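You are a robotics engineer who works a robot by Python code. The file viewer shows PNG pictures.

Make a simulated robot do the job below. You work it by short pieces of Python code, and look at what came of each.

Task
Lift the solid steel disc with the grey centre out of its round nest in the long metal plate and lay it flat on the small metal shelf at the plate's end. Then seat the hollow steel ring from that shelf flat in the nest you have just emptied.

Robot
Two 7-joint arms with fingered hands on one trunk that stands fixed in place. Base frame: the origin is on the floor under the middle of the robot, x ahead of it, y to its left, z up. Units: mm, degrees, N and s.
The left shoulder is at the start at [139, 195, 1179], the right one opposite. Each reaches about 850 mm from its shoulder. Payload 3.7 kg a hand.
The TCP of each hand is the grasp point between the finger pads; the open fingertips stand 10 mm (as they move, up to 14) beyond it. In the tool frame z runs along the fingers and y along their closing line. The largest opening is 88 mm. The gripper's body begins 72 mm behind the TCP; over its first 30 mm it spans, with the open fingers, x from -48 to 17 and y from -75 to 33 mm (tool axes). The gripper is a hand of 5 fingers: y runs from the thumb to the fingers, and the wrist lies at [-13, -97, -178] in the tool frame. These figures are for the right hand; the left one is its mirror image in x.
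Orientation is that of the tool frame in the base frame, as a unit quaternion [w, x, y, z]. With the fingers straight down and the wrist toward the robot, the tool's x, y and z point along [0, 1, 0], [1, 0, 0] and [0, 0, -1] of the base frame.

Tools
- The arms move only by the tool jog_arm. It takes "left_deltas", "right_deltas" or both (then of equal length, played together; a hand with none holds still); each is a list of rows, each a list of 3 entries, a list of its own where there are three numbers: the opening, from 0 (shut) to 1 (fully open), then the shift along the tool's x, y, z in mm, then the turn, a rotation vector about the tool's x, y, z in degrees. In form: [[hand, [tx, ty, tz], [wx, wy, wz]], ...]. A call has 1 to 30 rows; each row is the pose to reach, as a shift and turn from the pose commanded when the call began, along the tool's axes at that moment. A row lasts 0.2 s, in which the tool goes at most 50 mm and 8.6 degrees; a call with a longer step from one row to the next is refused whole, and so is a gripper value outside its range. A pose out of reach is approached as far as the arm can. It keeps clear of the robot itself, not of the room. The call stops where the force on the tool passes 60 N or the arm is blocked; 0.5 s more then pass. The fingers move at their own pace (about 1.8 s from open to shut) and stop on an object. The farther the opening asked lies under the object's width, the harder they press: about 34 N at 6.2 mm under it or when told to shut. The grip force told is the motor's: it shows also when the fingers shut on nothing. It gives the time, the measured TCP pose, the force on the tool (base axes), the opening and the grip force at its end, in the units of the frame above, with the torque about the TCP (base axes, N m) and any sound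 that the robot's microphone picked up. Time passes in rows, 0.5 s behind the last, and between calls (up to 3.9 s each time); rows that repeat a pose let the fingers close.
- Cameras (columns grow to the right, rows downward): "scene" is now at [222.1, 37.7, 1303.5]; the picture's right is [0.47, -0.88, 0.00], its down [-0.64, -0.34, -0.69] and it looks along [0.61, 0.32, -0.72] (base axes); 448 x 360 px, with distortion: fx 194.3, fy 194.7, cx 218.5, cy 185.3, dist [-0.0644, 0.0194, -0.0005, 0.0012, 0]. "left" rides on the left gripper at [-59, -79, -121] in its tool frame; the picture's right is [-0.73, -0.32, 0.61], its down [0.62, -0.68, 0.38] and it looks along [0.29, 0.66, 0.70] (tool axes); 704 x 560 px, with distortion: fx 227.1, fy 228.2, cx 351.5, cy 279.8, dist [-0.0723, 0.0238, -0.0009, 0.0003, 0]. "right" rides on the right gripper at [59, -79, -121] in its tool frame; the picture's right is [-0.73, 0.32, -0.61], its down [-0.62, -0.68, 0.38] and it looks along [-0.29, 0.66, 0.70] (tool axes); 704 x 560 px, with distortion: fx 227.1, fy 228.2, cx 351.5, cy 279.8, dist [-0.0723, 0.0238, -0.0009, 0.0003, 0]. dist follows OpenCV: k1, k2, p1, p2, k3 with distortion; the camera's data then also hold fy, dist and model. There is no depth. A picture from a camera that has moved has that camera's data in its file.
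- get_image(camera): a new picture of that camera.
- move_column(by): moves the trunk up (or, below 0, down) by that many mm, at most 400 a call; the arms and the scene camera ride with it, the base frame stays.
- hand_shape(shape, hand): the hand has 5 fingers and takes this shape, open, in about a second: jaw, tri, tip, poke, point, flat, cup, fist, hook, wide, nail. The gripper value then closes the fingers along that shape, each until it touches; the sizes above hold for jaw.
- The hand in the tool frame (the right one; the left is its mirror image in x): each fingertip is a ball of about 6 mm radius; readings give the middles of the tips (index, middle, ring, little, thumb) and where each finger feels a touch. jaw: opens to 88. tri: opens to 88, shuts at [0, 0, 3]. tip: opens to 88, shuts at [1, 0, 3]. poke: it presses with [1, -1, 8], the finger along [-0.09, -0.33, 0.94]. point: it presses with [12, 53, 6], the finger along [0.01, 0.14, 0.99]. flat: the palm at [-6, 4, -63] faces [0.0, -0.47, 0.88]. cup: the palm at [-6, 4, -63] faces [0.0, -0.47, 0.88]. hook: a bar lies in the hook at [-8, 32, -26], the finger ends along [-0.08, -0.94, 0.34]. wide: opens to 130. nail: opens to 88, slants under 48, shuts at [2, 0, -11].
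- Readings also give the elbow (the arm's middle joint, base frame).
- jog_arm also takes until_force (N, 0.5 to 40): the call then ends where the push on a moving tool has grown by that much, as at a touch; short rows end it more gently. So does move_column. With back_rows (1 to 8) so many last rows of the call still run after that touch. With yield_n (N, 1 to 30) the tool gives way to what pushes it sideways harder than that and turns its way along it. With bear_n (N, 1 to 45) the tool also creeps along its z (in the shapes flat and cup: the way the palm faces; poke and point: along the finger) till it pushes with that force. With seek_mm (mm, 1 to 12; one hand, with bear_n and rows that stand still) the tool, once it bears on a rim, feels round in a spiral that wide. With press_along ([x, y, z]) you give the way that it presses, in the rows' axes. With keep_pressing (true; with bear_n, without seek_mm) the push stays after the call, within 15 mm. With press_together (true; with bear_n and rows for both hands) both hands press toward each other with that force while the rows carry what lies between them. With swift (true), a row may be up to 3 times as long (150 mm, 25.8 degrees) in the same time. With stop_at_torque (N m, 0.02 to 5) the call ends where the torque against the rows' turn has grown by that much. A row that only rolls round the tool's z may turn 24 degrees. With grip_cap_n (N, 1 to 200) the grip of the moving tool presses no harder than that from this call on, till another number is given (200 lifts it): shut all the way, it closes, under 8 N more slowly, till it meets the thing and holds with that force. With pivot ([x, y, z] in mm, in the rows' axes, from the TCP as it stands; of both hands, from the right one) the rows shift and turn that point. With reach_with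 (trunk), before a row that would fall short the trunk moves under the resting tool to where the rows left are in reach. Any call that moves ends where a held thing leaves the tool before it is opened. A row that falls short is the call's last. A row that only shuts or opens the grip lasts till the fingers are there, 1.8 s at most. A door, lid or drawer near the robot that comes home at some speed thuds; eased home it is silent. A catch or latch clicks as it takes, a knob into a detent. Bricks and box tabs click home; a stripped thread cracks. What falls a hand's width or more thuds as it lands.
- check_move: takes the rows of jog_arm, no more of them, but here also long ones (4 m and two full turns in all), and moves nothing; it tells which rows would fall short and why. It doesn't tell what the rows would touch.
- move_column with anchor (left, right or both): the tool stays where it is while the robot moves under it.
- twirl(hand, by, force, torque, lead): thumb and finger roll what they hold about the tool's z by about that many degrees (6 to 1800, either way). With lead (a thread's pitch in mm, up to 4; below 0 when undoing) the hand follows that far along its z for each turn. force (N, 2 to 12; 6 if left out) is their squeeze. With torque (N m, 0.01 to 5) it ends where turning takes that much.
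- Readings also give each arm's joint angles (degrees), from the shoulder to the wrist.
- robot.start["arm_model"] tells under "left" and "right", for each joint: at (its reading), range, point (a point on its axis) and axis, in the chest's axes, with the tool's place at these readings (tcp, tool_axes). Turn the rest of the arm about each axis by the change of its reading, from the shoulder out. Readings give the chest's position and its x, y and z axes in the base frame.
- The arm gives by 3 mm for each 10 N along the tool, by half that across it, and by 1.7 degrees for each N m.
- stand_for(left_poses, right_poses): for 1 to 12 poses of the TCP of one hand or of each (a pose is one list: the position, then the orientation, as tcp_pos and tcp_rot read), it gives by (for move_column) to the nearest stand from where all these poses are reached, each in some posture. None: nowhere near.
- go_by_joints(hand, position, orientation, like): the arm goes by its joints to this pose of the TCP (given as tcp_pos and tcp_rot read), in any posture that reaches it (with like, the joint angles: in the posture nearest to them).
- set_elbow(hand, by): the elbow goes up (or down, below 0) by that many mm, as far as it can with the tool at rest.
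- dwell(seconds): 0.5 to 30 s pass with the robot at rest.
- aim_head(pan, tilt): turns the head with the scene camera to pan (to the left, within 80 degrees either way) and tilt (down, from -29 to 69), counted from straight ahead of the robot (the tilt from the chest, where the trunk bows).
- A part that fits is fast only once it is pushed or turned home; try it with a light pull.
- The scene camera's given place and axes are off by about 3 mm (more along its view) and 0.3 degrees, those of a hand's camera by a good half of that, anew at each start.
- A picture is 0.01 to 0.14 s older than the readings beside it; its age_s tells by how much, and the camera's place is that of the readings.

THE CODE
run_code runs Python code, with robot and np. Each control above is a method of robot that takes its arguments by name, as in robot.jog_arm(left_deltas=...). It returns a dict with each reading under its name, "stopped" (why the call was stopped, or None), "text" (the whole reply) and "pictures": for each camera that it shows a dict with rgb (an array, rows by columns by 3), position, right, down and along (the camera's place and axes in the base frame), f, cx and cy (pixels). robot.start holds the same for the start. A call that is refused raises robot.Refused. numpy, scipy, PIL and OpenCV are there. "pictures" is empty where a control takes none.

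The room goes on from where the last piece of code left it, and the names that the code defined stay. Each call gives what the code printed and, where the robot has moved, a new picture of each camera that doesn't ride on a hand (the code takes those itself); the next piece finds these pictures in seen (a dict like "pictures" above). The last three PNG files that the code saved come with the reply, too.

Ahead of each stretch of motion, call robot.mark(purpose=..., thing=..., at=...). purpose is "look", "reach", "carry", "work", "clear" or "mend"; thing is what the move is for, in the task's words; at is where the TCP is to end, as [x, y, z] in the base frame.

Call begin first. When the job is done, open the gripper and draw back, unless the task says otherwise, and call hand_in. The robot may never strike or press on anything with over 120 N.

Request:
begin()

```text
The code runs in /workdir/runs/start0.
clock: 0.0
left_tcp_pos: [377.9, 462.6, 1076.9]
left_tcp_rot: [0.0, 0.707, 0.707, -0.001]
left_ft_force: [-0.3, 0.6, -0.2]
left_torque: [-0.02, 0.03, 0.02]
left_opening: 87.7
left_grasp_force: 0.1
left_shape: jaw
left_fingertips: [[-5.1, 49.0, 2.4], [9.6, 50.0, 2.6], [23.6, 50.8, 0.0], [36.2, 48.8, -16.6], [0.4, -50.1, 1.3]]
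left_joint angles: [-4.5, 54.5, 68.2, 130.6, 79.2, -104.5, 7.2]
left_elbow: [84.0, 480.4, 1017.2]
right_tcp_pos: [522.9, 94.6, 1097.8]
right_tcp_rot: [0.001, 0.707, 0.707, 0.001]
right_ft_force: [-0.2, 0.9, -0.5]
right_torque: [0.0, -0.01, -0.01]
right_opening: 87.8
right_grasp_force: 0.1
right_shape: jaw
right_fingertips: [[4.7, 49.1, 2.3], [-9.1, 49.6, 2.4], [-22.7, 50.2, 0.2], [-35.8, 48.0, -15.7], [0.2, -50.7, 1.5]]
right_joint angles: [114.3, 9.1, -79.0, 111.3, -116.5, 105.1, -84.3]
right_elbow: [467.5, -220.5, 1225.8]
trunk travel left (down, up): [-200.0, 215.0]
chest position: [119.6, 0.1, 1185.7]
chest axes: [[0.954, 0.0004, -0.2998], [-0.0004, 1.0, 0.0], [0.2998, 0.0001, 0.954]]
head pan, tilt: [27.9, 46.2]
at 0 s; pictures: scene
```

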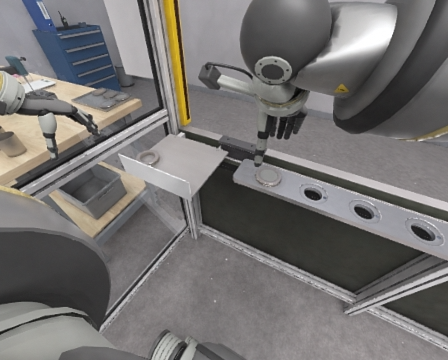

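```python
import numpy as np, cv2, json
from PIL import Image
print(robot.start.keys())
for k,v in robot.start.items():
    if k not in ('pictures','text'): print(k, v)
P={}
for c in ['scene','left','right']:
    r=robot.get_image(camera=c)
    p=r['pictures'][c]; P[c]=p
    print(c,{k:v for k,v in p.items() if k!='rgb'})
    im=Image.fromarray(p['rgb'])
    s=3 if c=='scene' else 2
    im.resize((im.width*s,im.height*s),Image.BICUBIC).save(f'{c}0.png')
```

```text
dict_keys(['stopped', 'text', 'clock', 'left_tcp_pos', 'left_tcp_rot', 'left_ft_force', 'left_torque', 'left_opening', 'left_grasp_force', 'left_shape', 'left_fingertips', 'left_joint angles', 'left_elbow', 'right_tcp_pos', 'right_tcp_rot', 'right_ft_force', 'right_torque', 'right_opening', 'right_grasp_force', 'right_shape', 'right_fingertips', 'right_joint angles', 'right_elbow', 'trunk travel left (down, up)', 'chest position', 'chest axes', 'head pan, tilt', 'pictures', 'arm_model'])
stopped None
clock 0.0
left_tcp_pos [377.9, 462.6, 1076.9]
left_tcp_rot [0.0, 0.707, 0.707, -0.001]
left_ft_force [-0.3, 0.6, -0.2]
left_torque [-0.02, 0.03, 0.02]
left_opening 87.7
left_grasp_force 0.1
left_shape jaw
left_fingertips [[-5.1, 49.0, 2.4], [9.6, 50.0, 2.6], [23.6, 50.8, 0.0], [36.2, 48.8, -16.6], [0.4, -50.1, 1.3]]
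left_joint angles [-4.5, 54.5, 68.2, 130.6, 79.2, -104.5, 7.2]
left_elbow [84.0, 480.4, 1017.2]
right_tcp_pos [522.9, 94.6, 1097.8]
right_tcp_rot [0.001, 0.707, 0.707, 0.001]
right_ft_force [-0.2, 0.9, -0.5]
right_torque [0.0, -0.01, -0.01]
right_opening 87.8
right_grasp_force 0.1
right_shape jaw
right_fingertips [[4.7, 49.1, 2.3], [-9.1, 49.6, 2.4], [-22.7, 50.2, 0.2], [-35.8, 48.0, -15.7], [0.2, -50.7, 1.5]]
right_joint angles [114.3, 9.1, -79.0, 111.3, -116.5, 105.1, -84.3]
right_elbow [467.5, -220.5, 1225.8]
trunk travel left (down, up) [-200.0, 215.0]
chest position [119.6, 0.1, 1185.7]
chest axes [[0.954, 0.0004, -0.2998], [-0.0004, 1.0, 0.0], [0.2998, 0.0001, 0.954]]
head pan, tilt [27.9, 46.2]
arm_model {'left': {'at': [-4.46, 54.53, 68.2, 130.57, 79.25, -104.48, 7.16], 'range': [[-66.0, 170.0], [-23.0, 147.0], [-147.0, 147.0], [2.0, 144.0], [-164.0, 164.0], [-115.0, 115.0], [-172.0, 172.0]], 'point': [[20.0, 125.0, 0.0], [20.0, 195.0, 0.0], [15.5, 276.3, -57.8], [17.9, 482.2, -170.8], [60.1, 499.4, -78.7], [134.3, 474.3, 115.0], [179.1, 474.3, 83.0]], 'axis': [[0.0, -1.0, 0.0], [0.997, 0.0, -0.0777], [0.0451, -0.8144, 0.5785], [0.9022, -0.2155, -0.3737], [-0.3552, 0.1205, -0.927], [-0.0722, -0.9922, -0.1013], [-0.8136, -0.0002, 0.5815]], 'slides': [False, False, False, False, False, False, False], 'tcp': [280.1, 461.7, -25.6], 'tool_axes': [[-0.0004, 1.0, -0.0001], [0.954, 0.0004, 0.2998], [0.2998, 0.0, -0.954]]}, 'right': {'at': [114.26, 9.14, -79.02, 111.32, -116.5, 105.13, -84.29], 'range': [[-66.0, 170.0], [-23.0, 147.0], [-147.0, 147.0], [2.0, 144.0], [-164.0, 164.0], [-115.0, 115.0], [-172.0, 172.0]], 'point': [[20.0, -125.0, 0.0], [20.0, -195.0, 0.0], [109.9, -210.9, 40.5], [321.5, -218.8, 142.2], [321.0, -118.2, 163.4], [265.1, 82.5, 178.8], [309.8, 82.4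, 146.8]], 'axis': [[0.0, -1.0, 0.0], [0.4109, 0.0, -0.9117], [0.9001, -0.1589, 0.4057], [-0.431, -0.1881, 0.8825], [-0.2677, 0.9607, 0.074], [-0.5789, -0.099, -0.8093], [0.8134, -0.0003, -0.5818]], 'slides': [False, False, False, False, False, False, False], 'tcp': [410.8, 95.0, 38.2], 'tool_axes': [[0.0005, 1.0, 0.0002], [0.9541, -0.0005, 0.2995], [0.2995, 0.0, -0.9541]]}}
scene {'position': array([ 222.1,   37.7, 1303.5]), 'right': array([ 0.4689, -0.8833,  0.    ]), 'down': array([-0.6375, -0.3384, -0.6921]), 'along': array([ 0.6113,  0.3245, -0.7218]), 'f': 194.3, 'cx': 218.5, 'cy': 185.3, 'fy': 194.7, 'dist': array([-0.0644,  0.0194, -0.0005,  0.0012,  0.    ]), 'model': 'radial', 'age_s': 0.096}
left {'position': array([ 301.7,  403.5, 1198.3]), 'right': array([-0.3235, -0.726 , -0.6068]), 'down': array([-0.6817,  0.6236, -0.3827]), 'along': array([ 0.6563,  0.2898, -0.6966]), 'f': 227.1, 'cx': 351.5, 'cy': 279.8, 'fy': 228.2, 'dist': array([-0.0723,  0.0238, -0.0009,  0.0003,  0.    ]), 'model': 'radial', 'age_s': 0.111}
right {'position': array([ 445.2,  154.6, 1219.6]), 'right': array([ 0.3234, -0.726 ,  0.6069]), 'down': array([-0.6809, -0.6239, -0.3835]), 'along': array([ 0.6571, -0.2892, -0.6962]), 'f': 227.1, 'cx': 351.5, 'cy': 279.8, 'fy': 228.2, 'dist': array([-0.0723,  0.0238, -0.0009,  0.0003,  0.    ]), 'model': 'radial', 'age_s': 0.11}
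at 0 s; pictures: scene0.png, left0.png, right0.png
```

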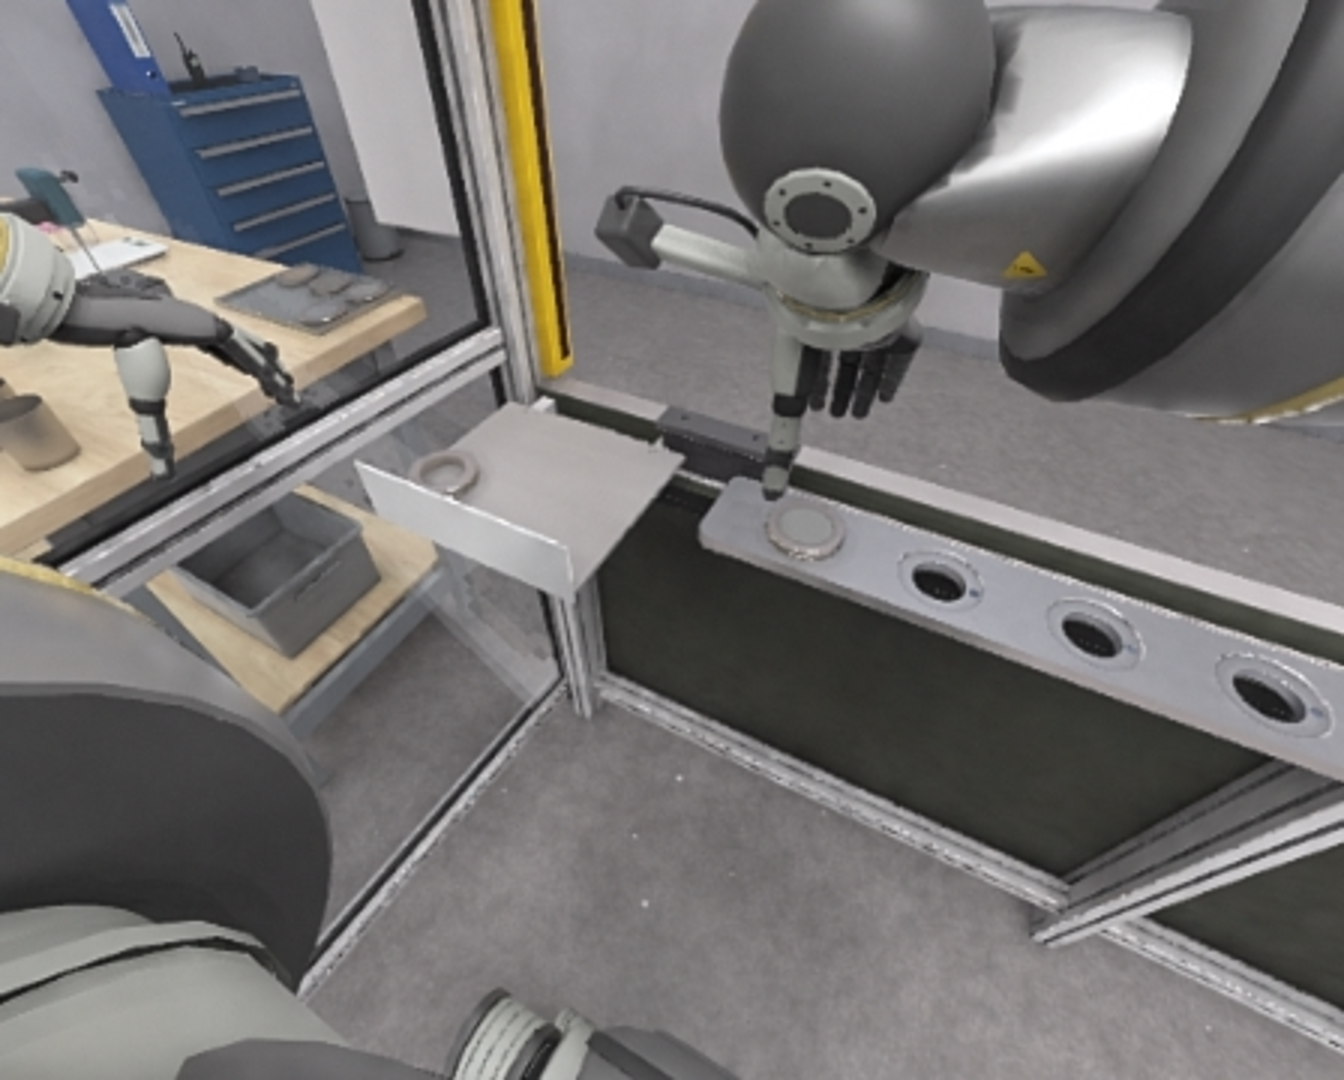

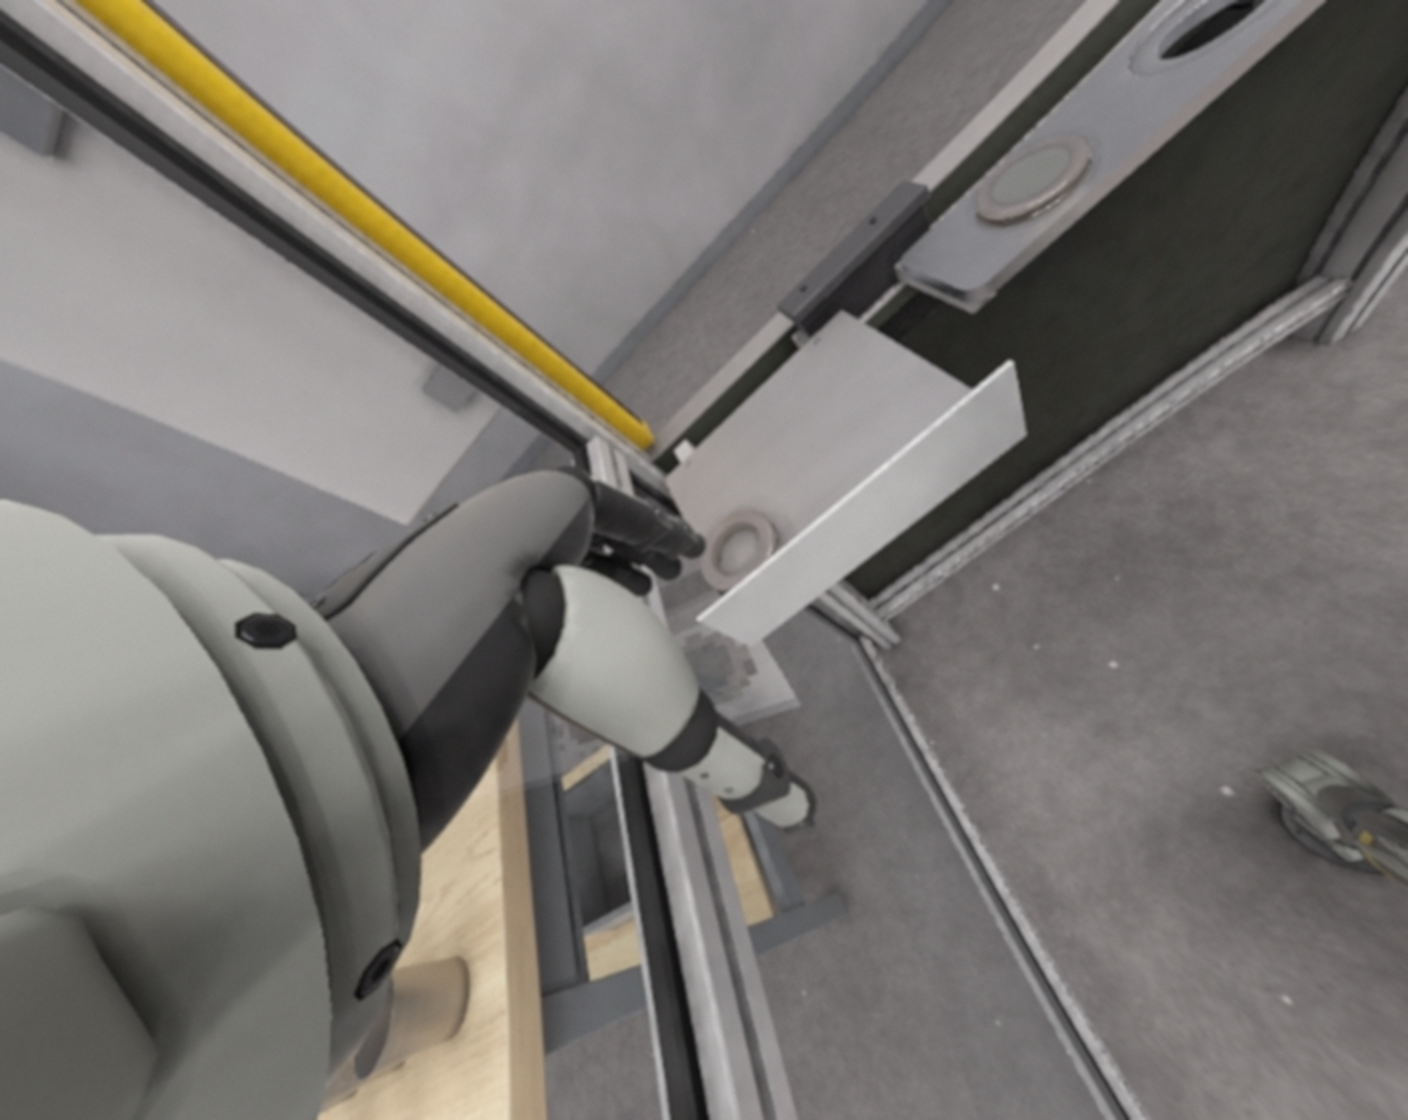

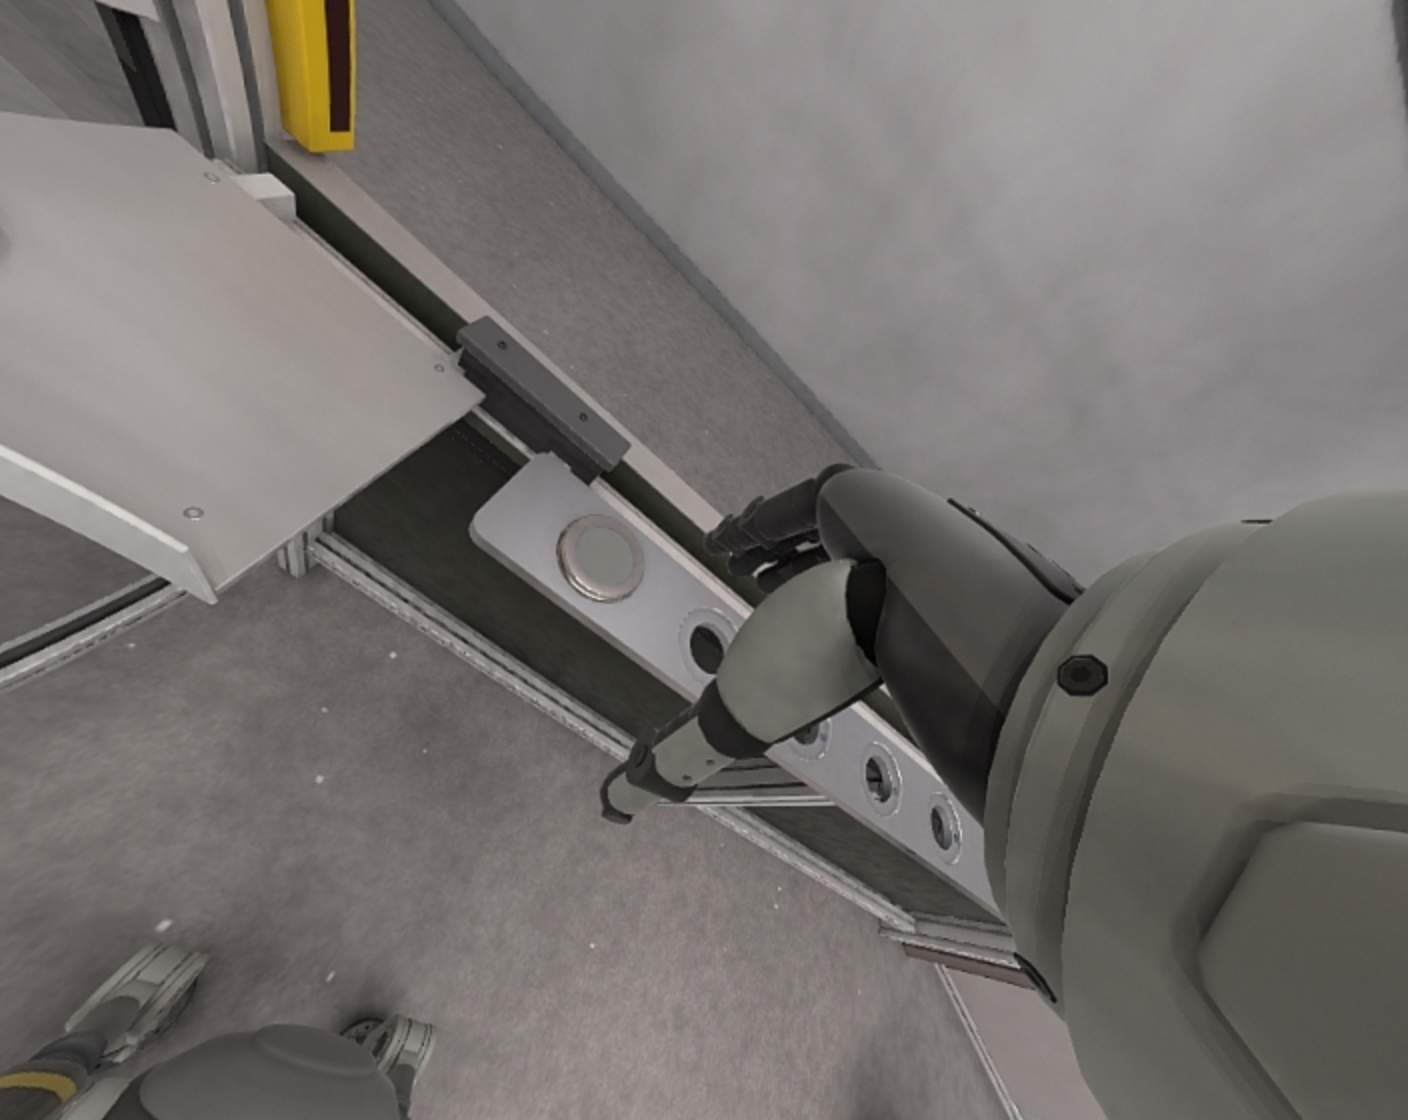

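```python
def K(p): return np.array([[p['f'],0,p['cx']],[0,p.get('fy',p['f']),p['cy']],[0,0,1.]])
def Rm(p): return np.array([p['right'],p['down'],p['along']])
def ray(p,uv):
    uv=np.array(uv,float).reshape(-1,1,2)
    n=cv2.undistortPointsIter(uv,K(p),np.array(p['dist'],float),None,None,(3,100,1e-9)).reshape(-1,2)
    d=np.c_[n,np.ones(len(n))]@Rm(p)
    return d/np.linalg.norm(d,axis=1)[:,None]
def proj(p,X):
    X=np.array(X,float).reshape(-1,3)
    c=(X-p['position'])@Rm(p).T
    return cv2.projectPoints(c,np.zeros(3),np.zeros(3),K(p),np.array(p['dist'],float))[0].reshape(-1,2)
def onz(p,uv,z):
    d=ray(p,uv); t=(z-p['position'][2])/d[:,2]
    return p['position']+d*t[:,None]
def tri(obs):
    A=np.zeros((3,3));b=np.zeros(3)
    for p,uv in obs:
        d=ray(p,uv)[0];M=np.eye(3)-np.outer(d,d);A+=M;b+=M@p['position']
    X=np.linalg.solve(A,b)
    return X,[np.round(proj(p,X)[0]-np.array(uv),1) for p,uv in obs]
from PIL import ImageDraw
def crop(p,box,s,name,pts=None,grid=10,gain=None):
    x0,y0,x1,y1=box
    a=p['rgb'][y0:y1,x0:x1]
    if gain is not None:
        a=np.clip((a.astype(float)-gain[0])*255/(gain[1]-gain[0]),0,255).astype(np.uint8)
    im=Image.fromarray(a).resize(((x1-x0)*s,(y1-y0)*s),Image.BICUBIC)
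    d=ImageDraw.Draw(im)
    if grid:
        for x in range((x0//grid+1)*grid,x1,grid):
            X=(x-x0+.5)*s; d.line([(X,0),(X,8)],fill=(255,255,0)); d.text((X+2,8),str(x),fill=(255,255,0))
        for y in range((y0//grid+1)*grid,y1,grid):
            Y=(y-y0+.5)*s; d.line([(0,Y),(8,Y)],fill=(255,255,0)); d.text((10,Y-4),str(y),fill=(255,255,0))
    if pts is not None:
        cols=[(255,0,0),(0,255,0),(0,128,255),(255,0,255),(0,255,255),(255,128,0)]
        for i,ps in enumerate(pts):
            for u,v in ps:
                X=(u-x0+.5)*s;Y=(v-y0+.5)*s
                d.ellipse([X-1.2,Y-1.2,X+1.2,Y+1.2],fill=cols[i%6])
    im.save(name)
crop(P['right'],(220,200,400,360),7,'a.png')
crop(P['left'],(330,30,590,340),4,'b.png',grid=20)
crop(P['scene'],(110,110,340,220),6,'c.png')
```

```text
at 0 s; pictures: a.png, b.png, c.png
```

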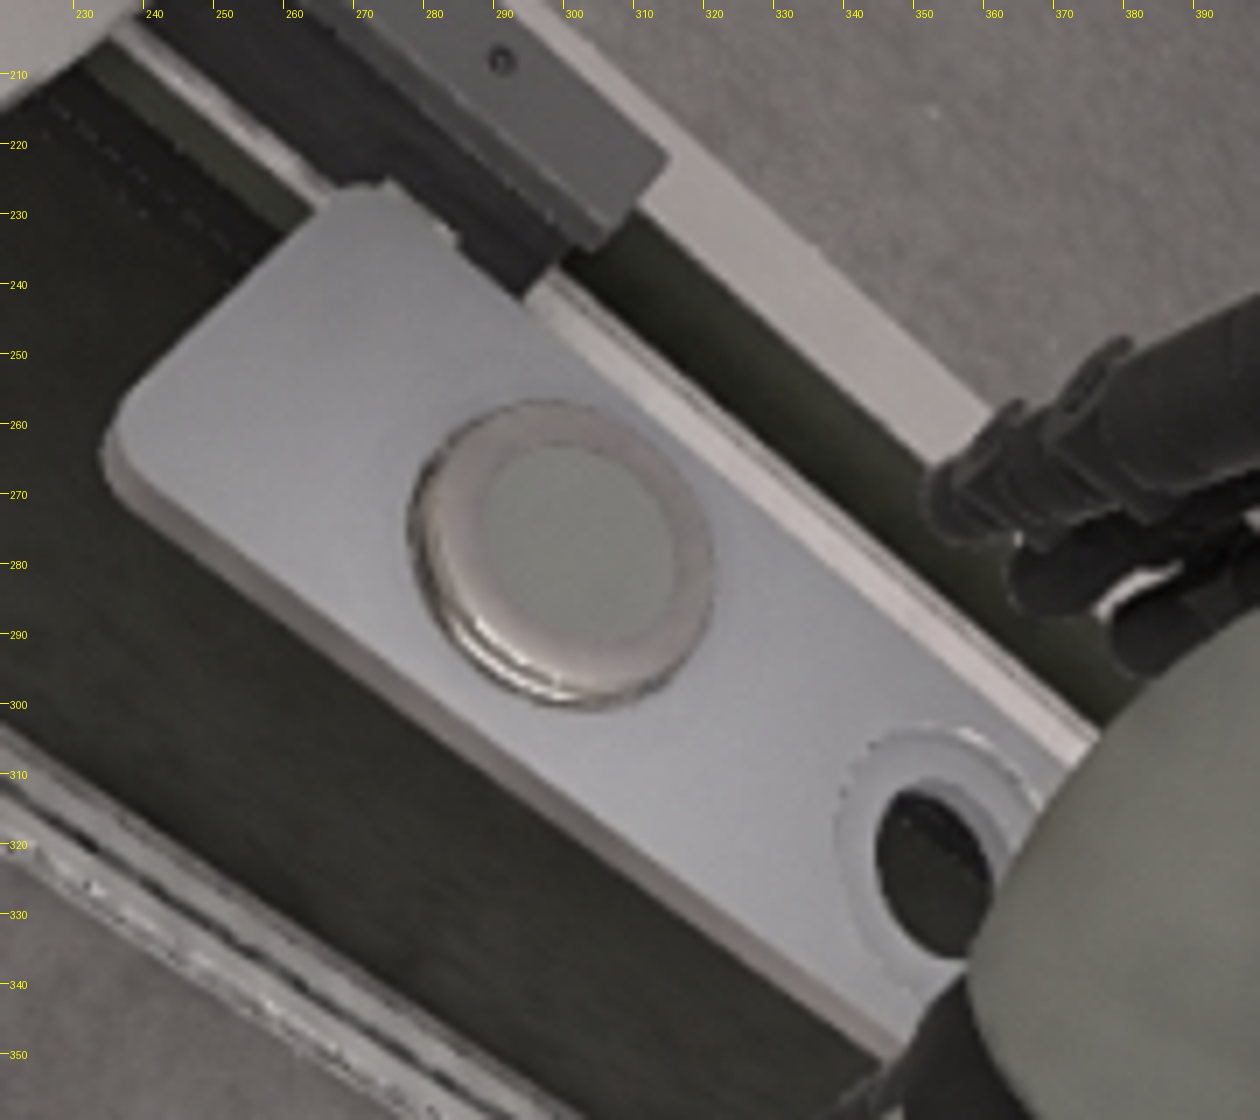

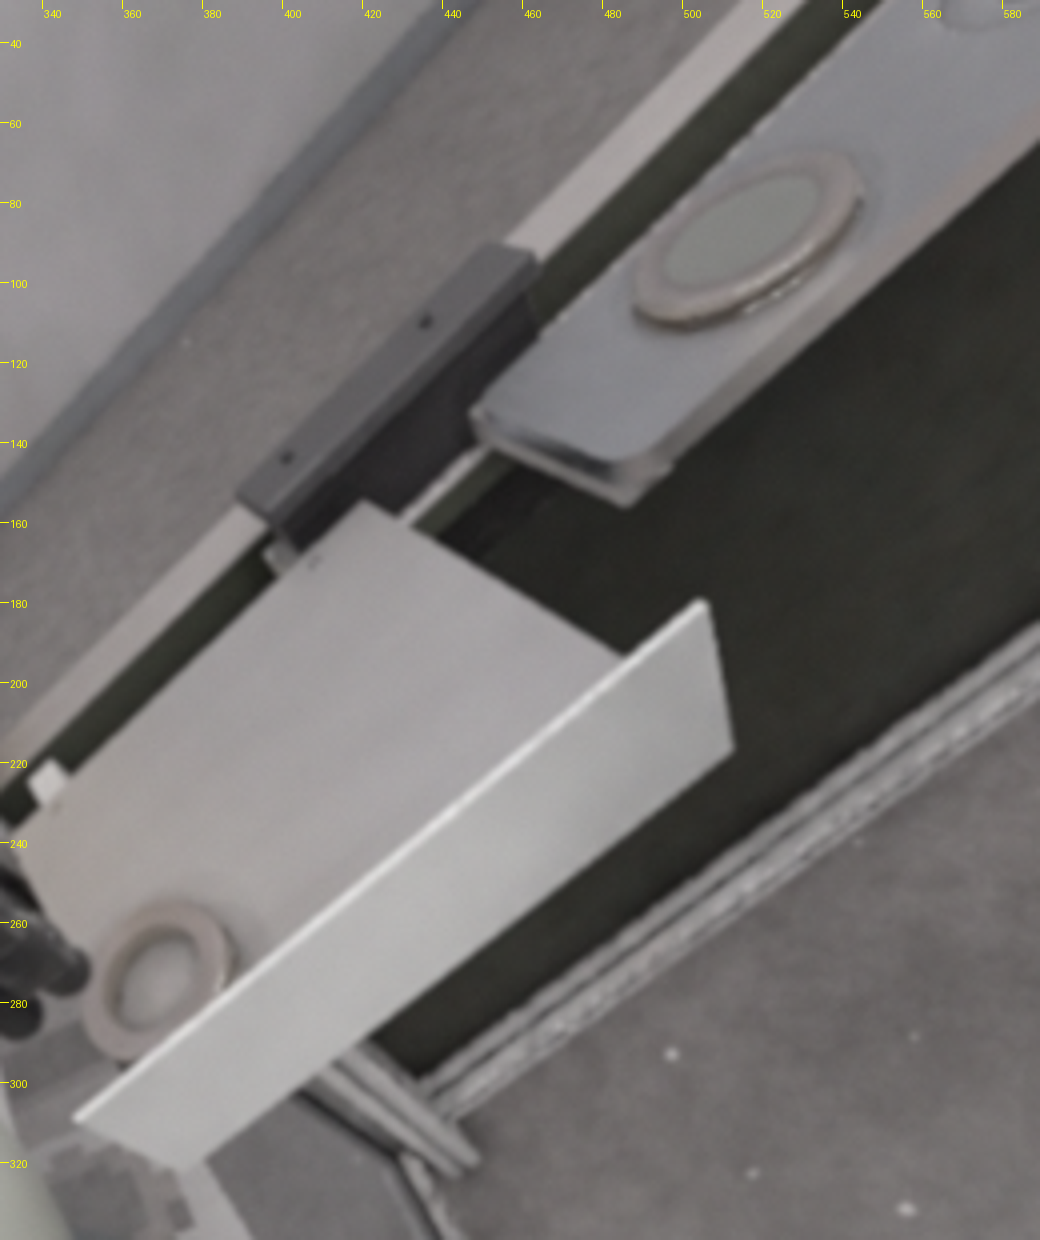

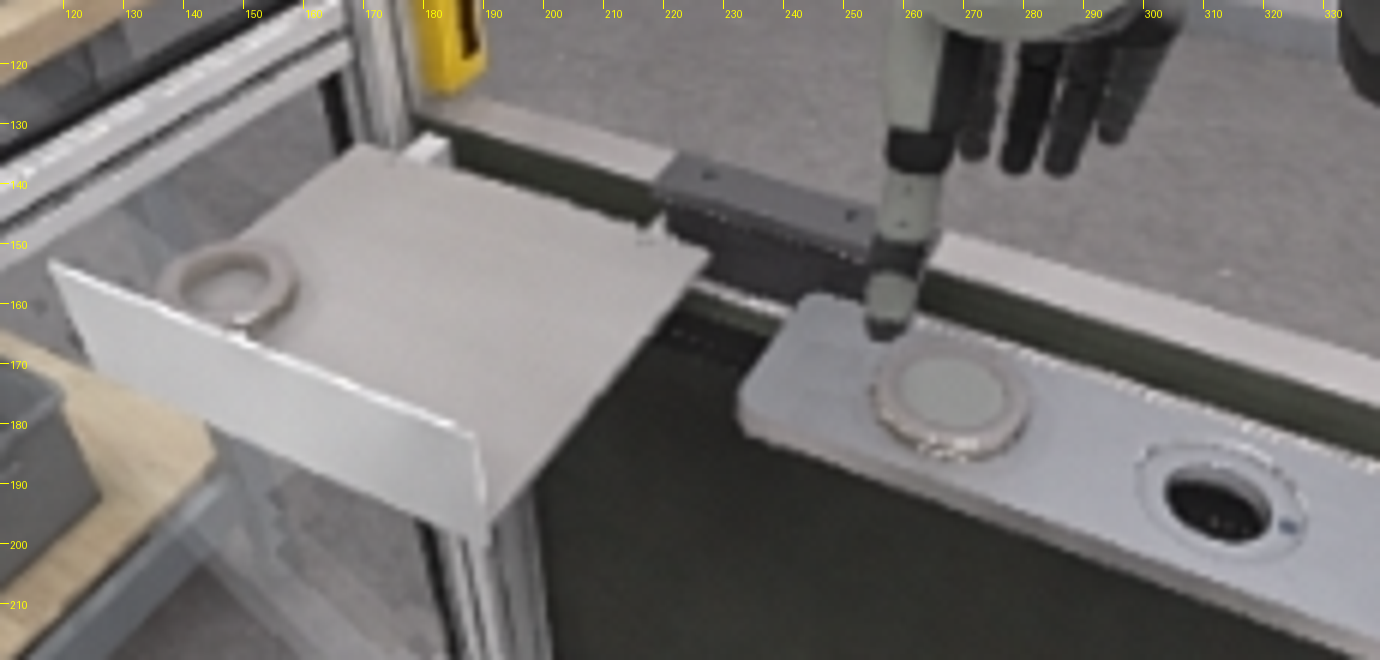

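```python
S,L,Rr=P['scene'],P['left'],P['right']
def cp(box,s,X,Y): return (box[0]+X/s-.5, box[1]+Y/s-.5)
a=lambda X,Y:cp((220,200),7,X,Y); b=lambda X,Y:cp((330,30),4,X,Y); c=lambda X,Y:cp((110,110),6,X,Y)
r2=lambda X,Y:(X/2-.5,Y/2-.5)
print('disc',tri([(Rr,a(578,547)),(L,b(743,231)),(S,c(951,392))]))
print('disc RL',tri([(Rr,a(578,547)),(L,b(743,231))]))
print('ring',tri([(L,b(158,980)),(S,c(228,280))]))
print('shelf far right',tri([(Rr,r2(485,398)),(L,b(363,499)),(S,c(711,256))]))
print('lip top right',tri([(Rr,r2(188,548)),(L,b(704,601)),(S,c(472,432))]))
print('lip bottom right',tri([(Rr,r2(215,603)),(L,b(734,749)),(S,c(486,548))]))
print('lip top left',tri([(L,b(75,1117)),(S,c(50,260))]))
print('shelf far left',tri([(Rr,r2(172,129)),(S,c(356,144))]))
print('screw1',tri([(Rr,r2(502,344)),(L,b(287,457)),(S,c(710,175))]))
print('screw2',tri([(Rr,r2(583,416)),(L,b(426,321)),(S,c(852,215))]))
print('shelf screw',tri([(Rr,r2(439,368)),(L,b(314,563))]))
print('nest2',tri([(Rr,a(945,865)),(S,c(1221,497))]))
```

```text
disc (array([672.91134861, 106.29664548, 900.72860211]), [array([-0.3,  0.6]), array([-0.7, -0.1]), array([ 0.1, -0. ])])
disc RL (array([673.45236911, 105.92198545, 900.32527438]), [array([-0.1,  0.6]), array([-0.7, -0.1])])
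ring (array([566.46024481, 492.60562314, 901.78912837]), [array([-1. , -1.1]), array([-0.3,  0.7])])
shelf far right (array([734.43359085, 270.61092701, 888.35596501]), [array([-0.3, -0.7]), array([0.7, 0.4]), array([ 0.2, -0.2])])
lip top right (array([498.14888283, 270.86480247, 948.25966817]), [array([-3.6,  0.9]), array([-1.6, -0.5]), array([0.7, 0.3])])
lip bottom right (array([496.24194324, 271.2039965 , 872.70983005]), [array([-3.2,  1.3]), array([-1.5, -0.2]), array([0.8, 0. ])])
lip top left (array([495.2883227 , 530.83248875, 951.80228713]), [array([-0.5, -0.6]), array([-0.1,  0.3])])
shelf far left (array([748.06623714, 547.63785853, 876.03383518]), [array([-1.8, -2.1]), array([0.4, 0.4])])
screw1 (array([762.50008482, 286.28877507, 922.38842304]), [array([-0.5, -0.2]), array([-0., -0.]), array([0.2, 0. ])])
screw2 (array([762.10698477, 197.51818064, 922.9334396 ]), [array([-0.1,  0.1]), array([-0.2, -0.2]), array([0. , 0.1])])
shelf screw (array([726.26076644, 310.35040463, 888.00175609]), [array([ 0., -0.]), array([ 0., -0.])])
nest2 (array([681.26432545, -30.83645786, 883.29960812]), [array([ 0.5, -0.2]), array([-0.3,  0.2])])
at 0 s; pictures: none, as the robot has not moved
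```

```python
def top(p,xr,yr,z,s,gain=None,grid=20):
    xs=np.arange(xr[1],xr[0],-1/s); ys=np.arange(yr[1],yr[0],-1/s)
    X,Y=np.meshgrid(xs,ys,indexing='ij')
    W=np.c_[X.ravel(),Y.ravel(),np.full(X.size,z)]
    c=(W-p['position'])@Rm(p).T
    x=c[:,0]/c[:,2];y=c[:,1]/c[:,2];r2=x*x+y*y
    k1,k2,p1,p2,k3=p['dist']
    f=1+k1*r2+k2*r2**2+k3*r2**3
    u=(x*f+2*p1*x*y+p2*(r2+2*x*x))*p['f']+p['cx']; v=(y*f+p1*(r2+2*y*y)+2*p2*x*y)*p['fy']+p['cy']
    u[c[:,2]<0]=-100
    a=cv2.remap(p['rgb'],u.reshape(X.shape).astype('f4'),v.reshape(X.shape).astype('f4'),cv2.INTER_CUBIC)
    if gain is not None: a=np.clip((a.astype(float)-gain[0])*255/(gain[1]-gain[0]),0,255).astype(np.uint8)
    im=Image.fromarray(a); d=ImageDraw.Draw(im)
    if grid:
        for x in range(int(np.ceil(xr[0]/grid))*grid,int(xr[1])+1,grid):
            Yp=(xr[1]-x)*s; d.text((2,Yp-5),str(x),fill=(255,255,0))
            for y in range(int(np.ceil(yr[0]/grid))*grid,int(yr[1])+1,grid):
                Xp=(yr[1]-y)*s; d.line([(Xp-2,Yp),(Xp+2,Yp)],fill=(255,0,0)); d.line([(Xp,Yp-2),(Xp,Yp+2)],fill=(255,0,0))
        for y in range(int(np.ceil(yr[0]/grid))*grid,int(yr[1])+1,grid):
            d.text(((yr[1]-y)*s-8,2),str(y),fill=(255,255,0))
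    return im
def cat(ims,name,v=False):
    if v:
        o=Image.new('RGB',(max(i.width for i in ims),sum(i.height for i in ims)));y=0
        for i in ims:o.paste(i,(0,y));y+=i.height
    else:
        o=Image.new('RGB',(sum(i.width for i in ims),max(i.height for i in ims)));x=0
        for i in ims:o.paste(i,(x,0));x+=i.width
    o.save(name)
cat([top(p,(460,800),(-220,620),888,1.5,grid=50) for p in (S,Rr,L)],'a.png',v=True)
cat([top(p,(615,735),(46,166),900,4.5,grid=10) for p in (S,Rr,L)],'b.png')
cat([top(p,(500,620),(432,552),900,5,grid=10) for p in (S,L)],'c.png')
```

```text
at 0 s; pictures: a.png, b.png, c.png
```

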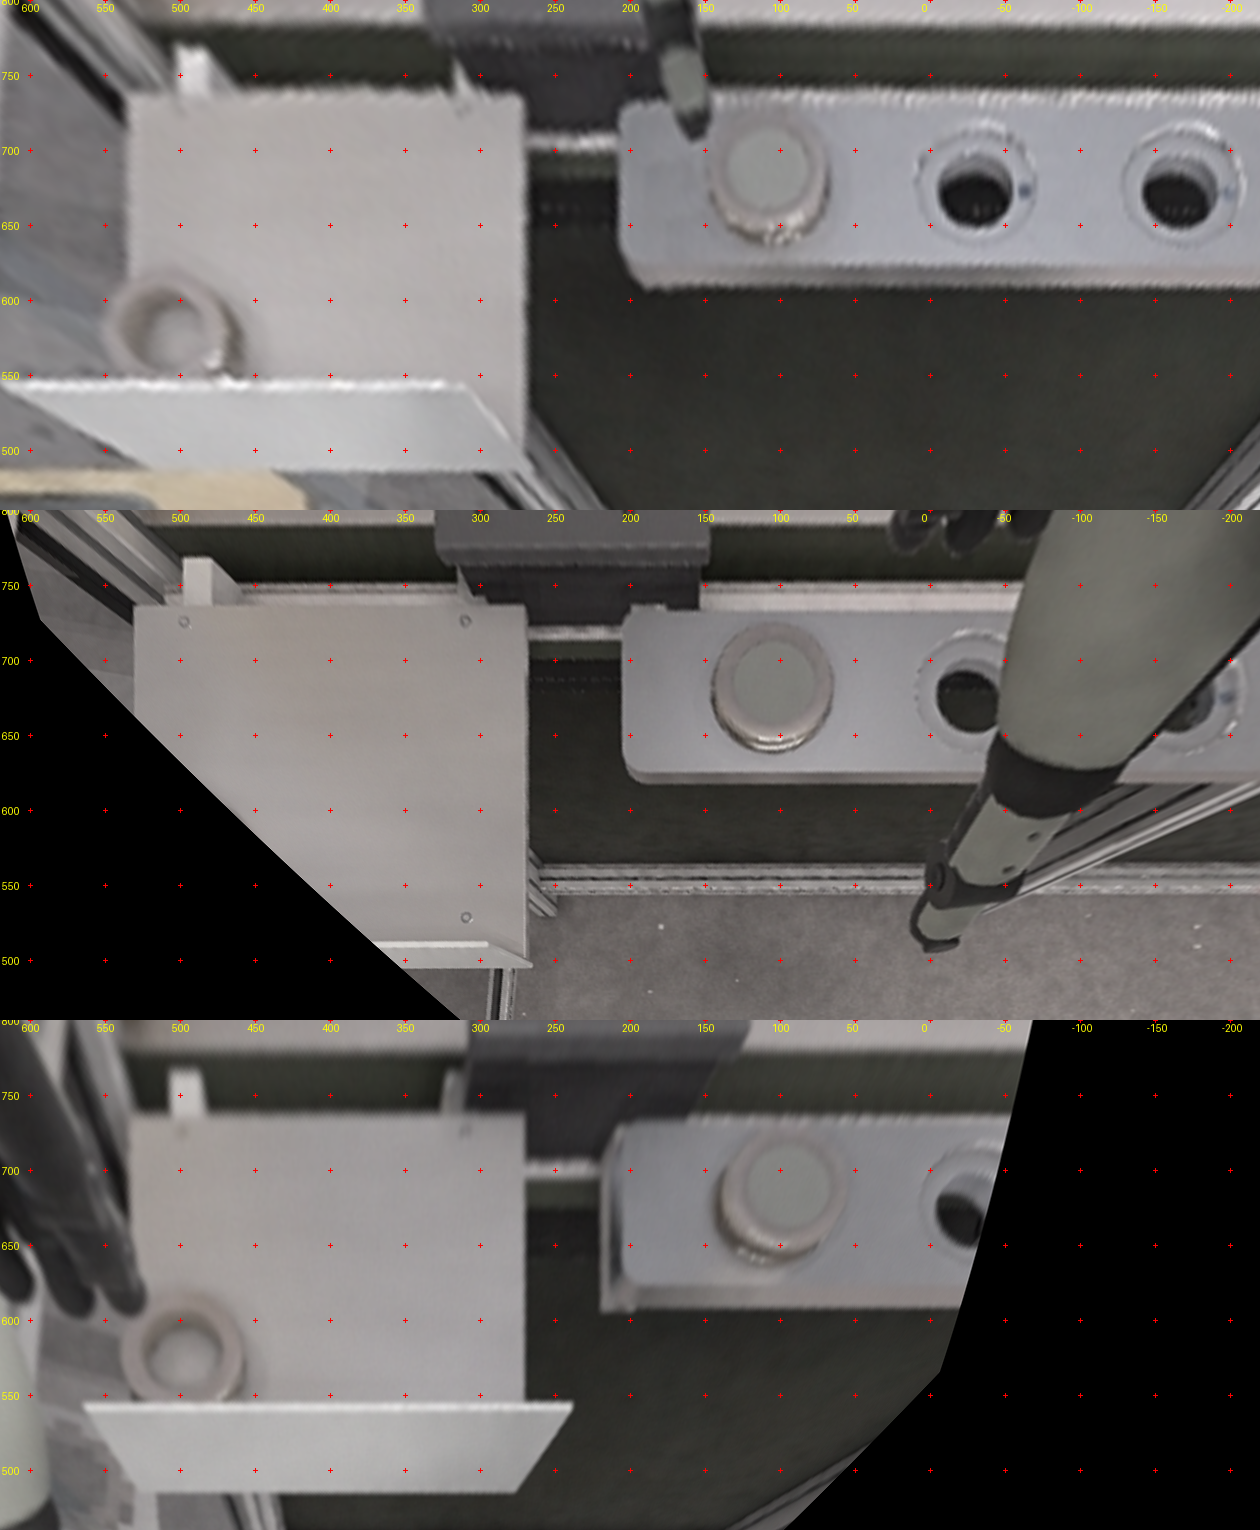

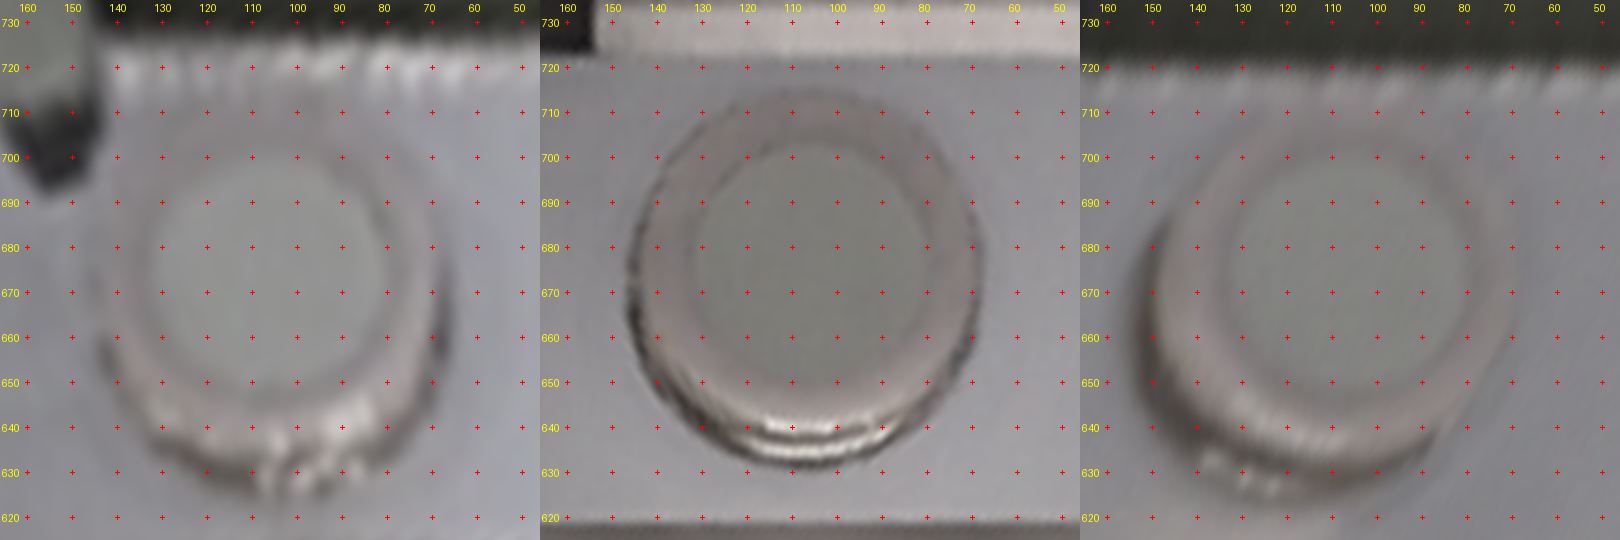

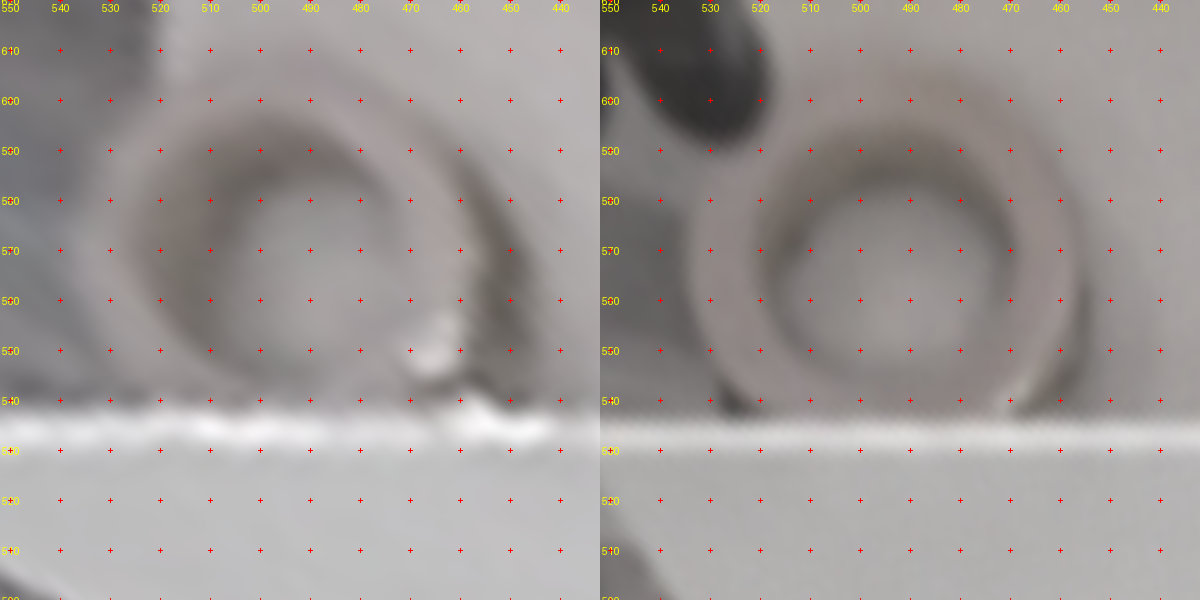

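```python
def plane(p,O,U,V,nu,nv,s,gain=None):
    us=np.arange(nu*s)/s; vs=np.arange(nv*s)/s
    A,B=np.meshgrid(us,vs)
    W=np.array(O)+A.reshape(-1,1)*np.array(U)+B.reshape(-1,1)*np.array(V)
    c=(W-p['position'])@Rm(p).T
    x=c[:,0]/c[:,2];y=c[:,1]/c[:,2];r2=x*x+y*y
    k1,k2,p1,p2,k3=p['dist']
    f=1+k1*r2+k2*r2**2+k3*r2**3
    u=(x*f+2*p1*x*y+p2*(r2+2*x*x))*p['f']+p['cx']; v=(y*f+p1*(r2+2*y*y)+2*p2*x*y)*p['fy']+p['cy']
    u[c[:,2]<0]=-100
    return Image.fromarray(cv2.remap(p['rgb'],u.reshape(A.shape).astype('f4'),v.reshape(A.shape).astype('f4'),cv2.INTER_CUBIC))
ims=[]
for p in (S,L,Rr):
    im=plane(p,(200,590,1250),(1,0,0),(0,0,-1),700,500,0.9)
    d=ImageDraw.Draw(im)
    for z in range(750,1251,50): d.text((2,(1250-z)*.9-5),str(z),fill=(255,0,0))
    for x in range(200,901,50): d.text(((x-200)*.9-8,2),str(x),fill=(255,0,0))
    ims.append(im)
cat(ims,'a.png')
crop(S,(0,60,200,220),6,'b.png')
crop(L,(240,180,440,560),3,'c.png',grid=20)
from scipy.spatial.transform import Rotation as Rot
def Rdown(yaw): return Rot.from_euler('z',yaw,degrees=True)*Rot.from_matrix(np.array([[0,1,0],[1,0,0],[0,0,-1.]]).T)
def q(R): x=R.as_quat(); return [x[3],x[0],x[1],x[2]]
def Rq(qq): return Rot.from_quat([qq[1],qq[2],qq[3],qq[0]])
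for yaw in (0,20,40):
    print(yaw,robot.stand_for(right_poses=[[[676,106,898],q(Rdown(yaw))]])['text'])
    print(yaw,robot.stand_for(right_poses=[[[620,330,898],q(Rdown(yaw))]])['text'])
    print(yaw,robot.stand_for(left_poses=[[[566,493,898],q(Rdown(yaw))]])['text'])
    print(yaw,robot.stand_for(left_poses=[[[676,106,898],q(Rdown(-yaw))]])['text'])
```

```text
Traceback (most recent call last):
  File "code5", line 28, in <module>
    print(yaw,robot.stand_for(right_poses=[[[676,106,898],q(Rdown(yaw))]])['text'])
              ~~~~~~~~~~~~~~~^^^^^^^^^^^^^^^^^^^^^^^^^^^^^^^^^^^^^^^^^^^^^
Refused: a pose must be a list of 7 entries
at 0 s; pictures: a.png, b.png, c.png
```

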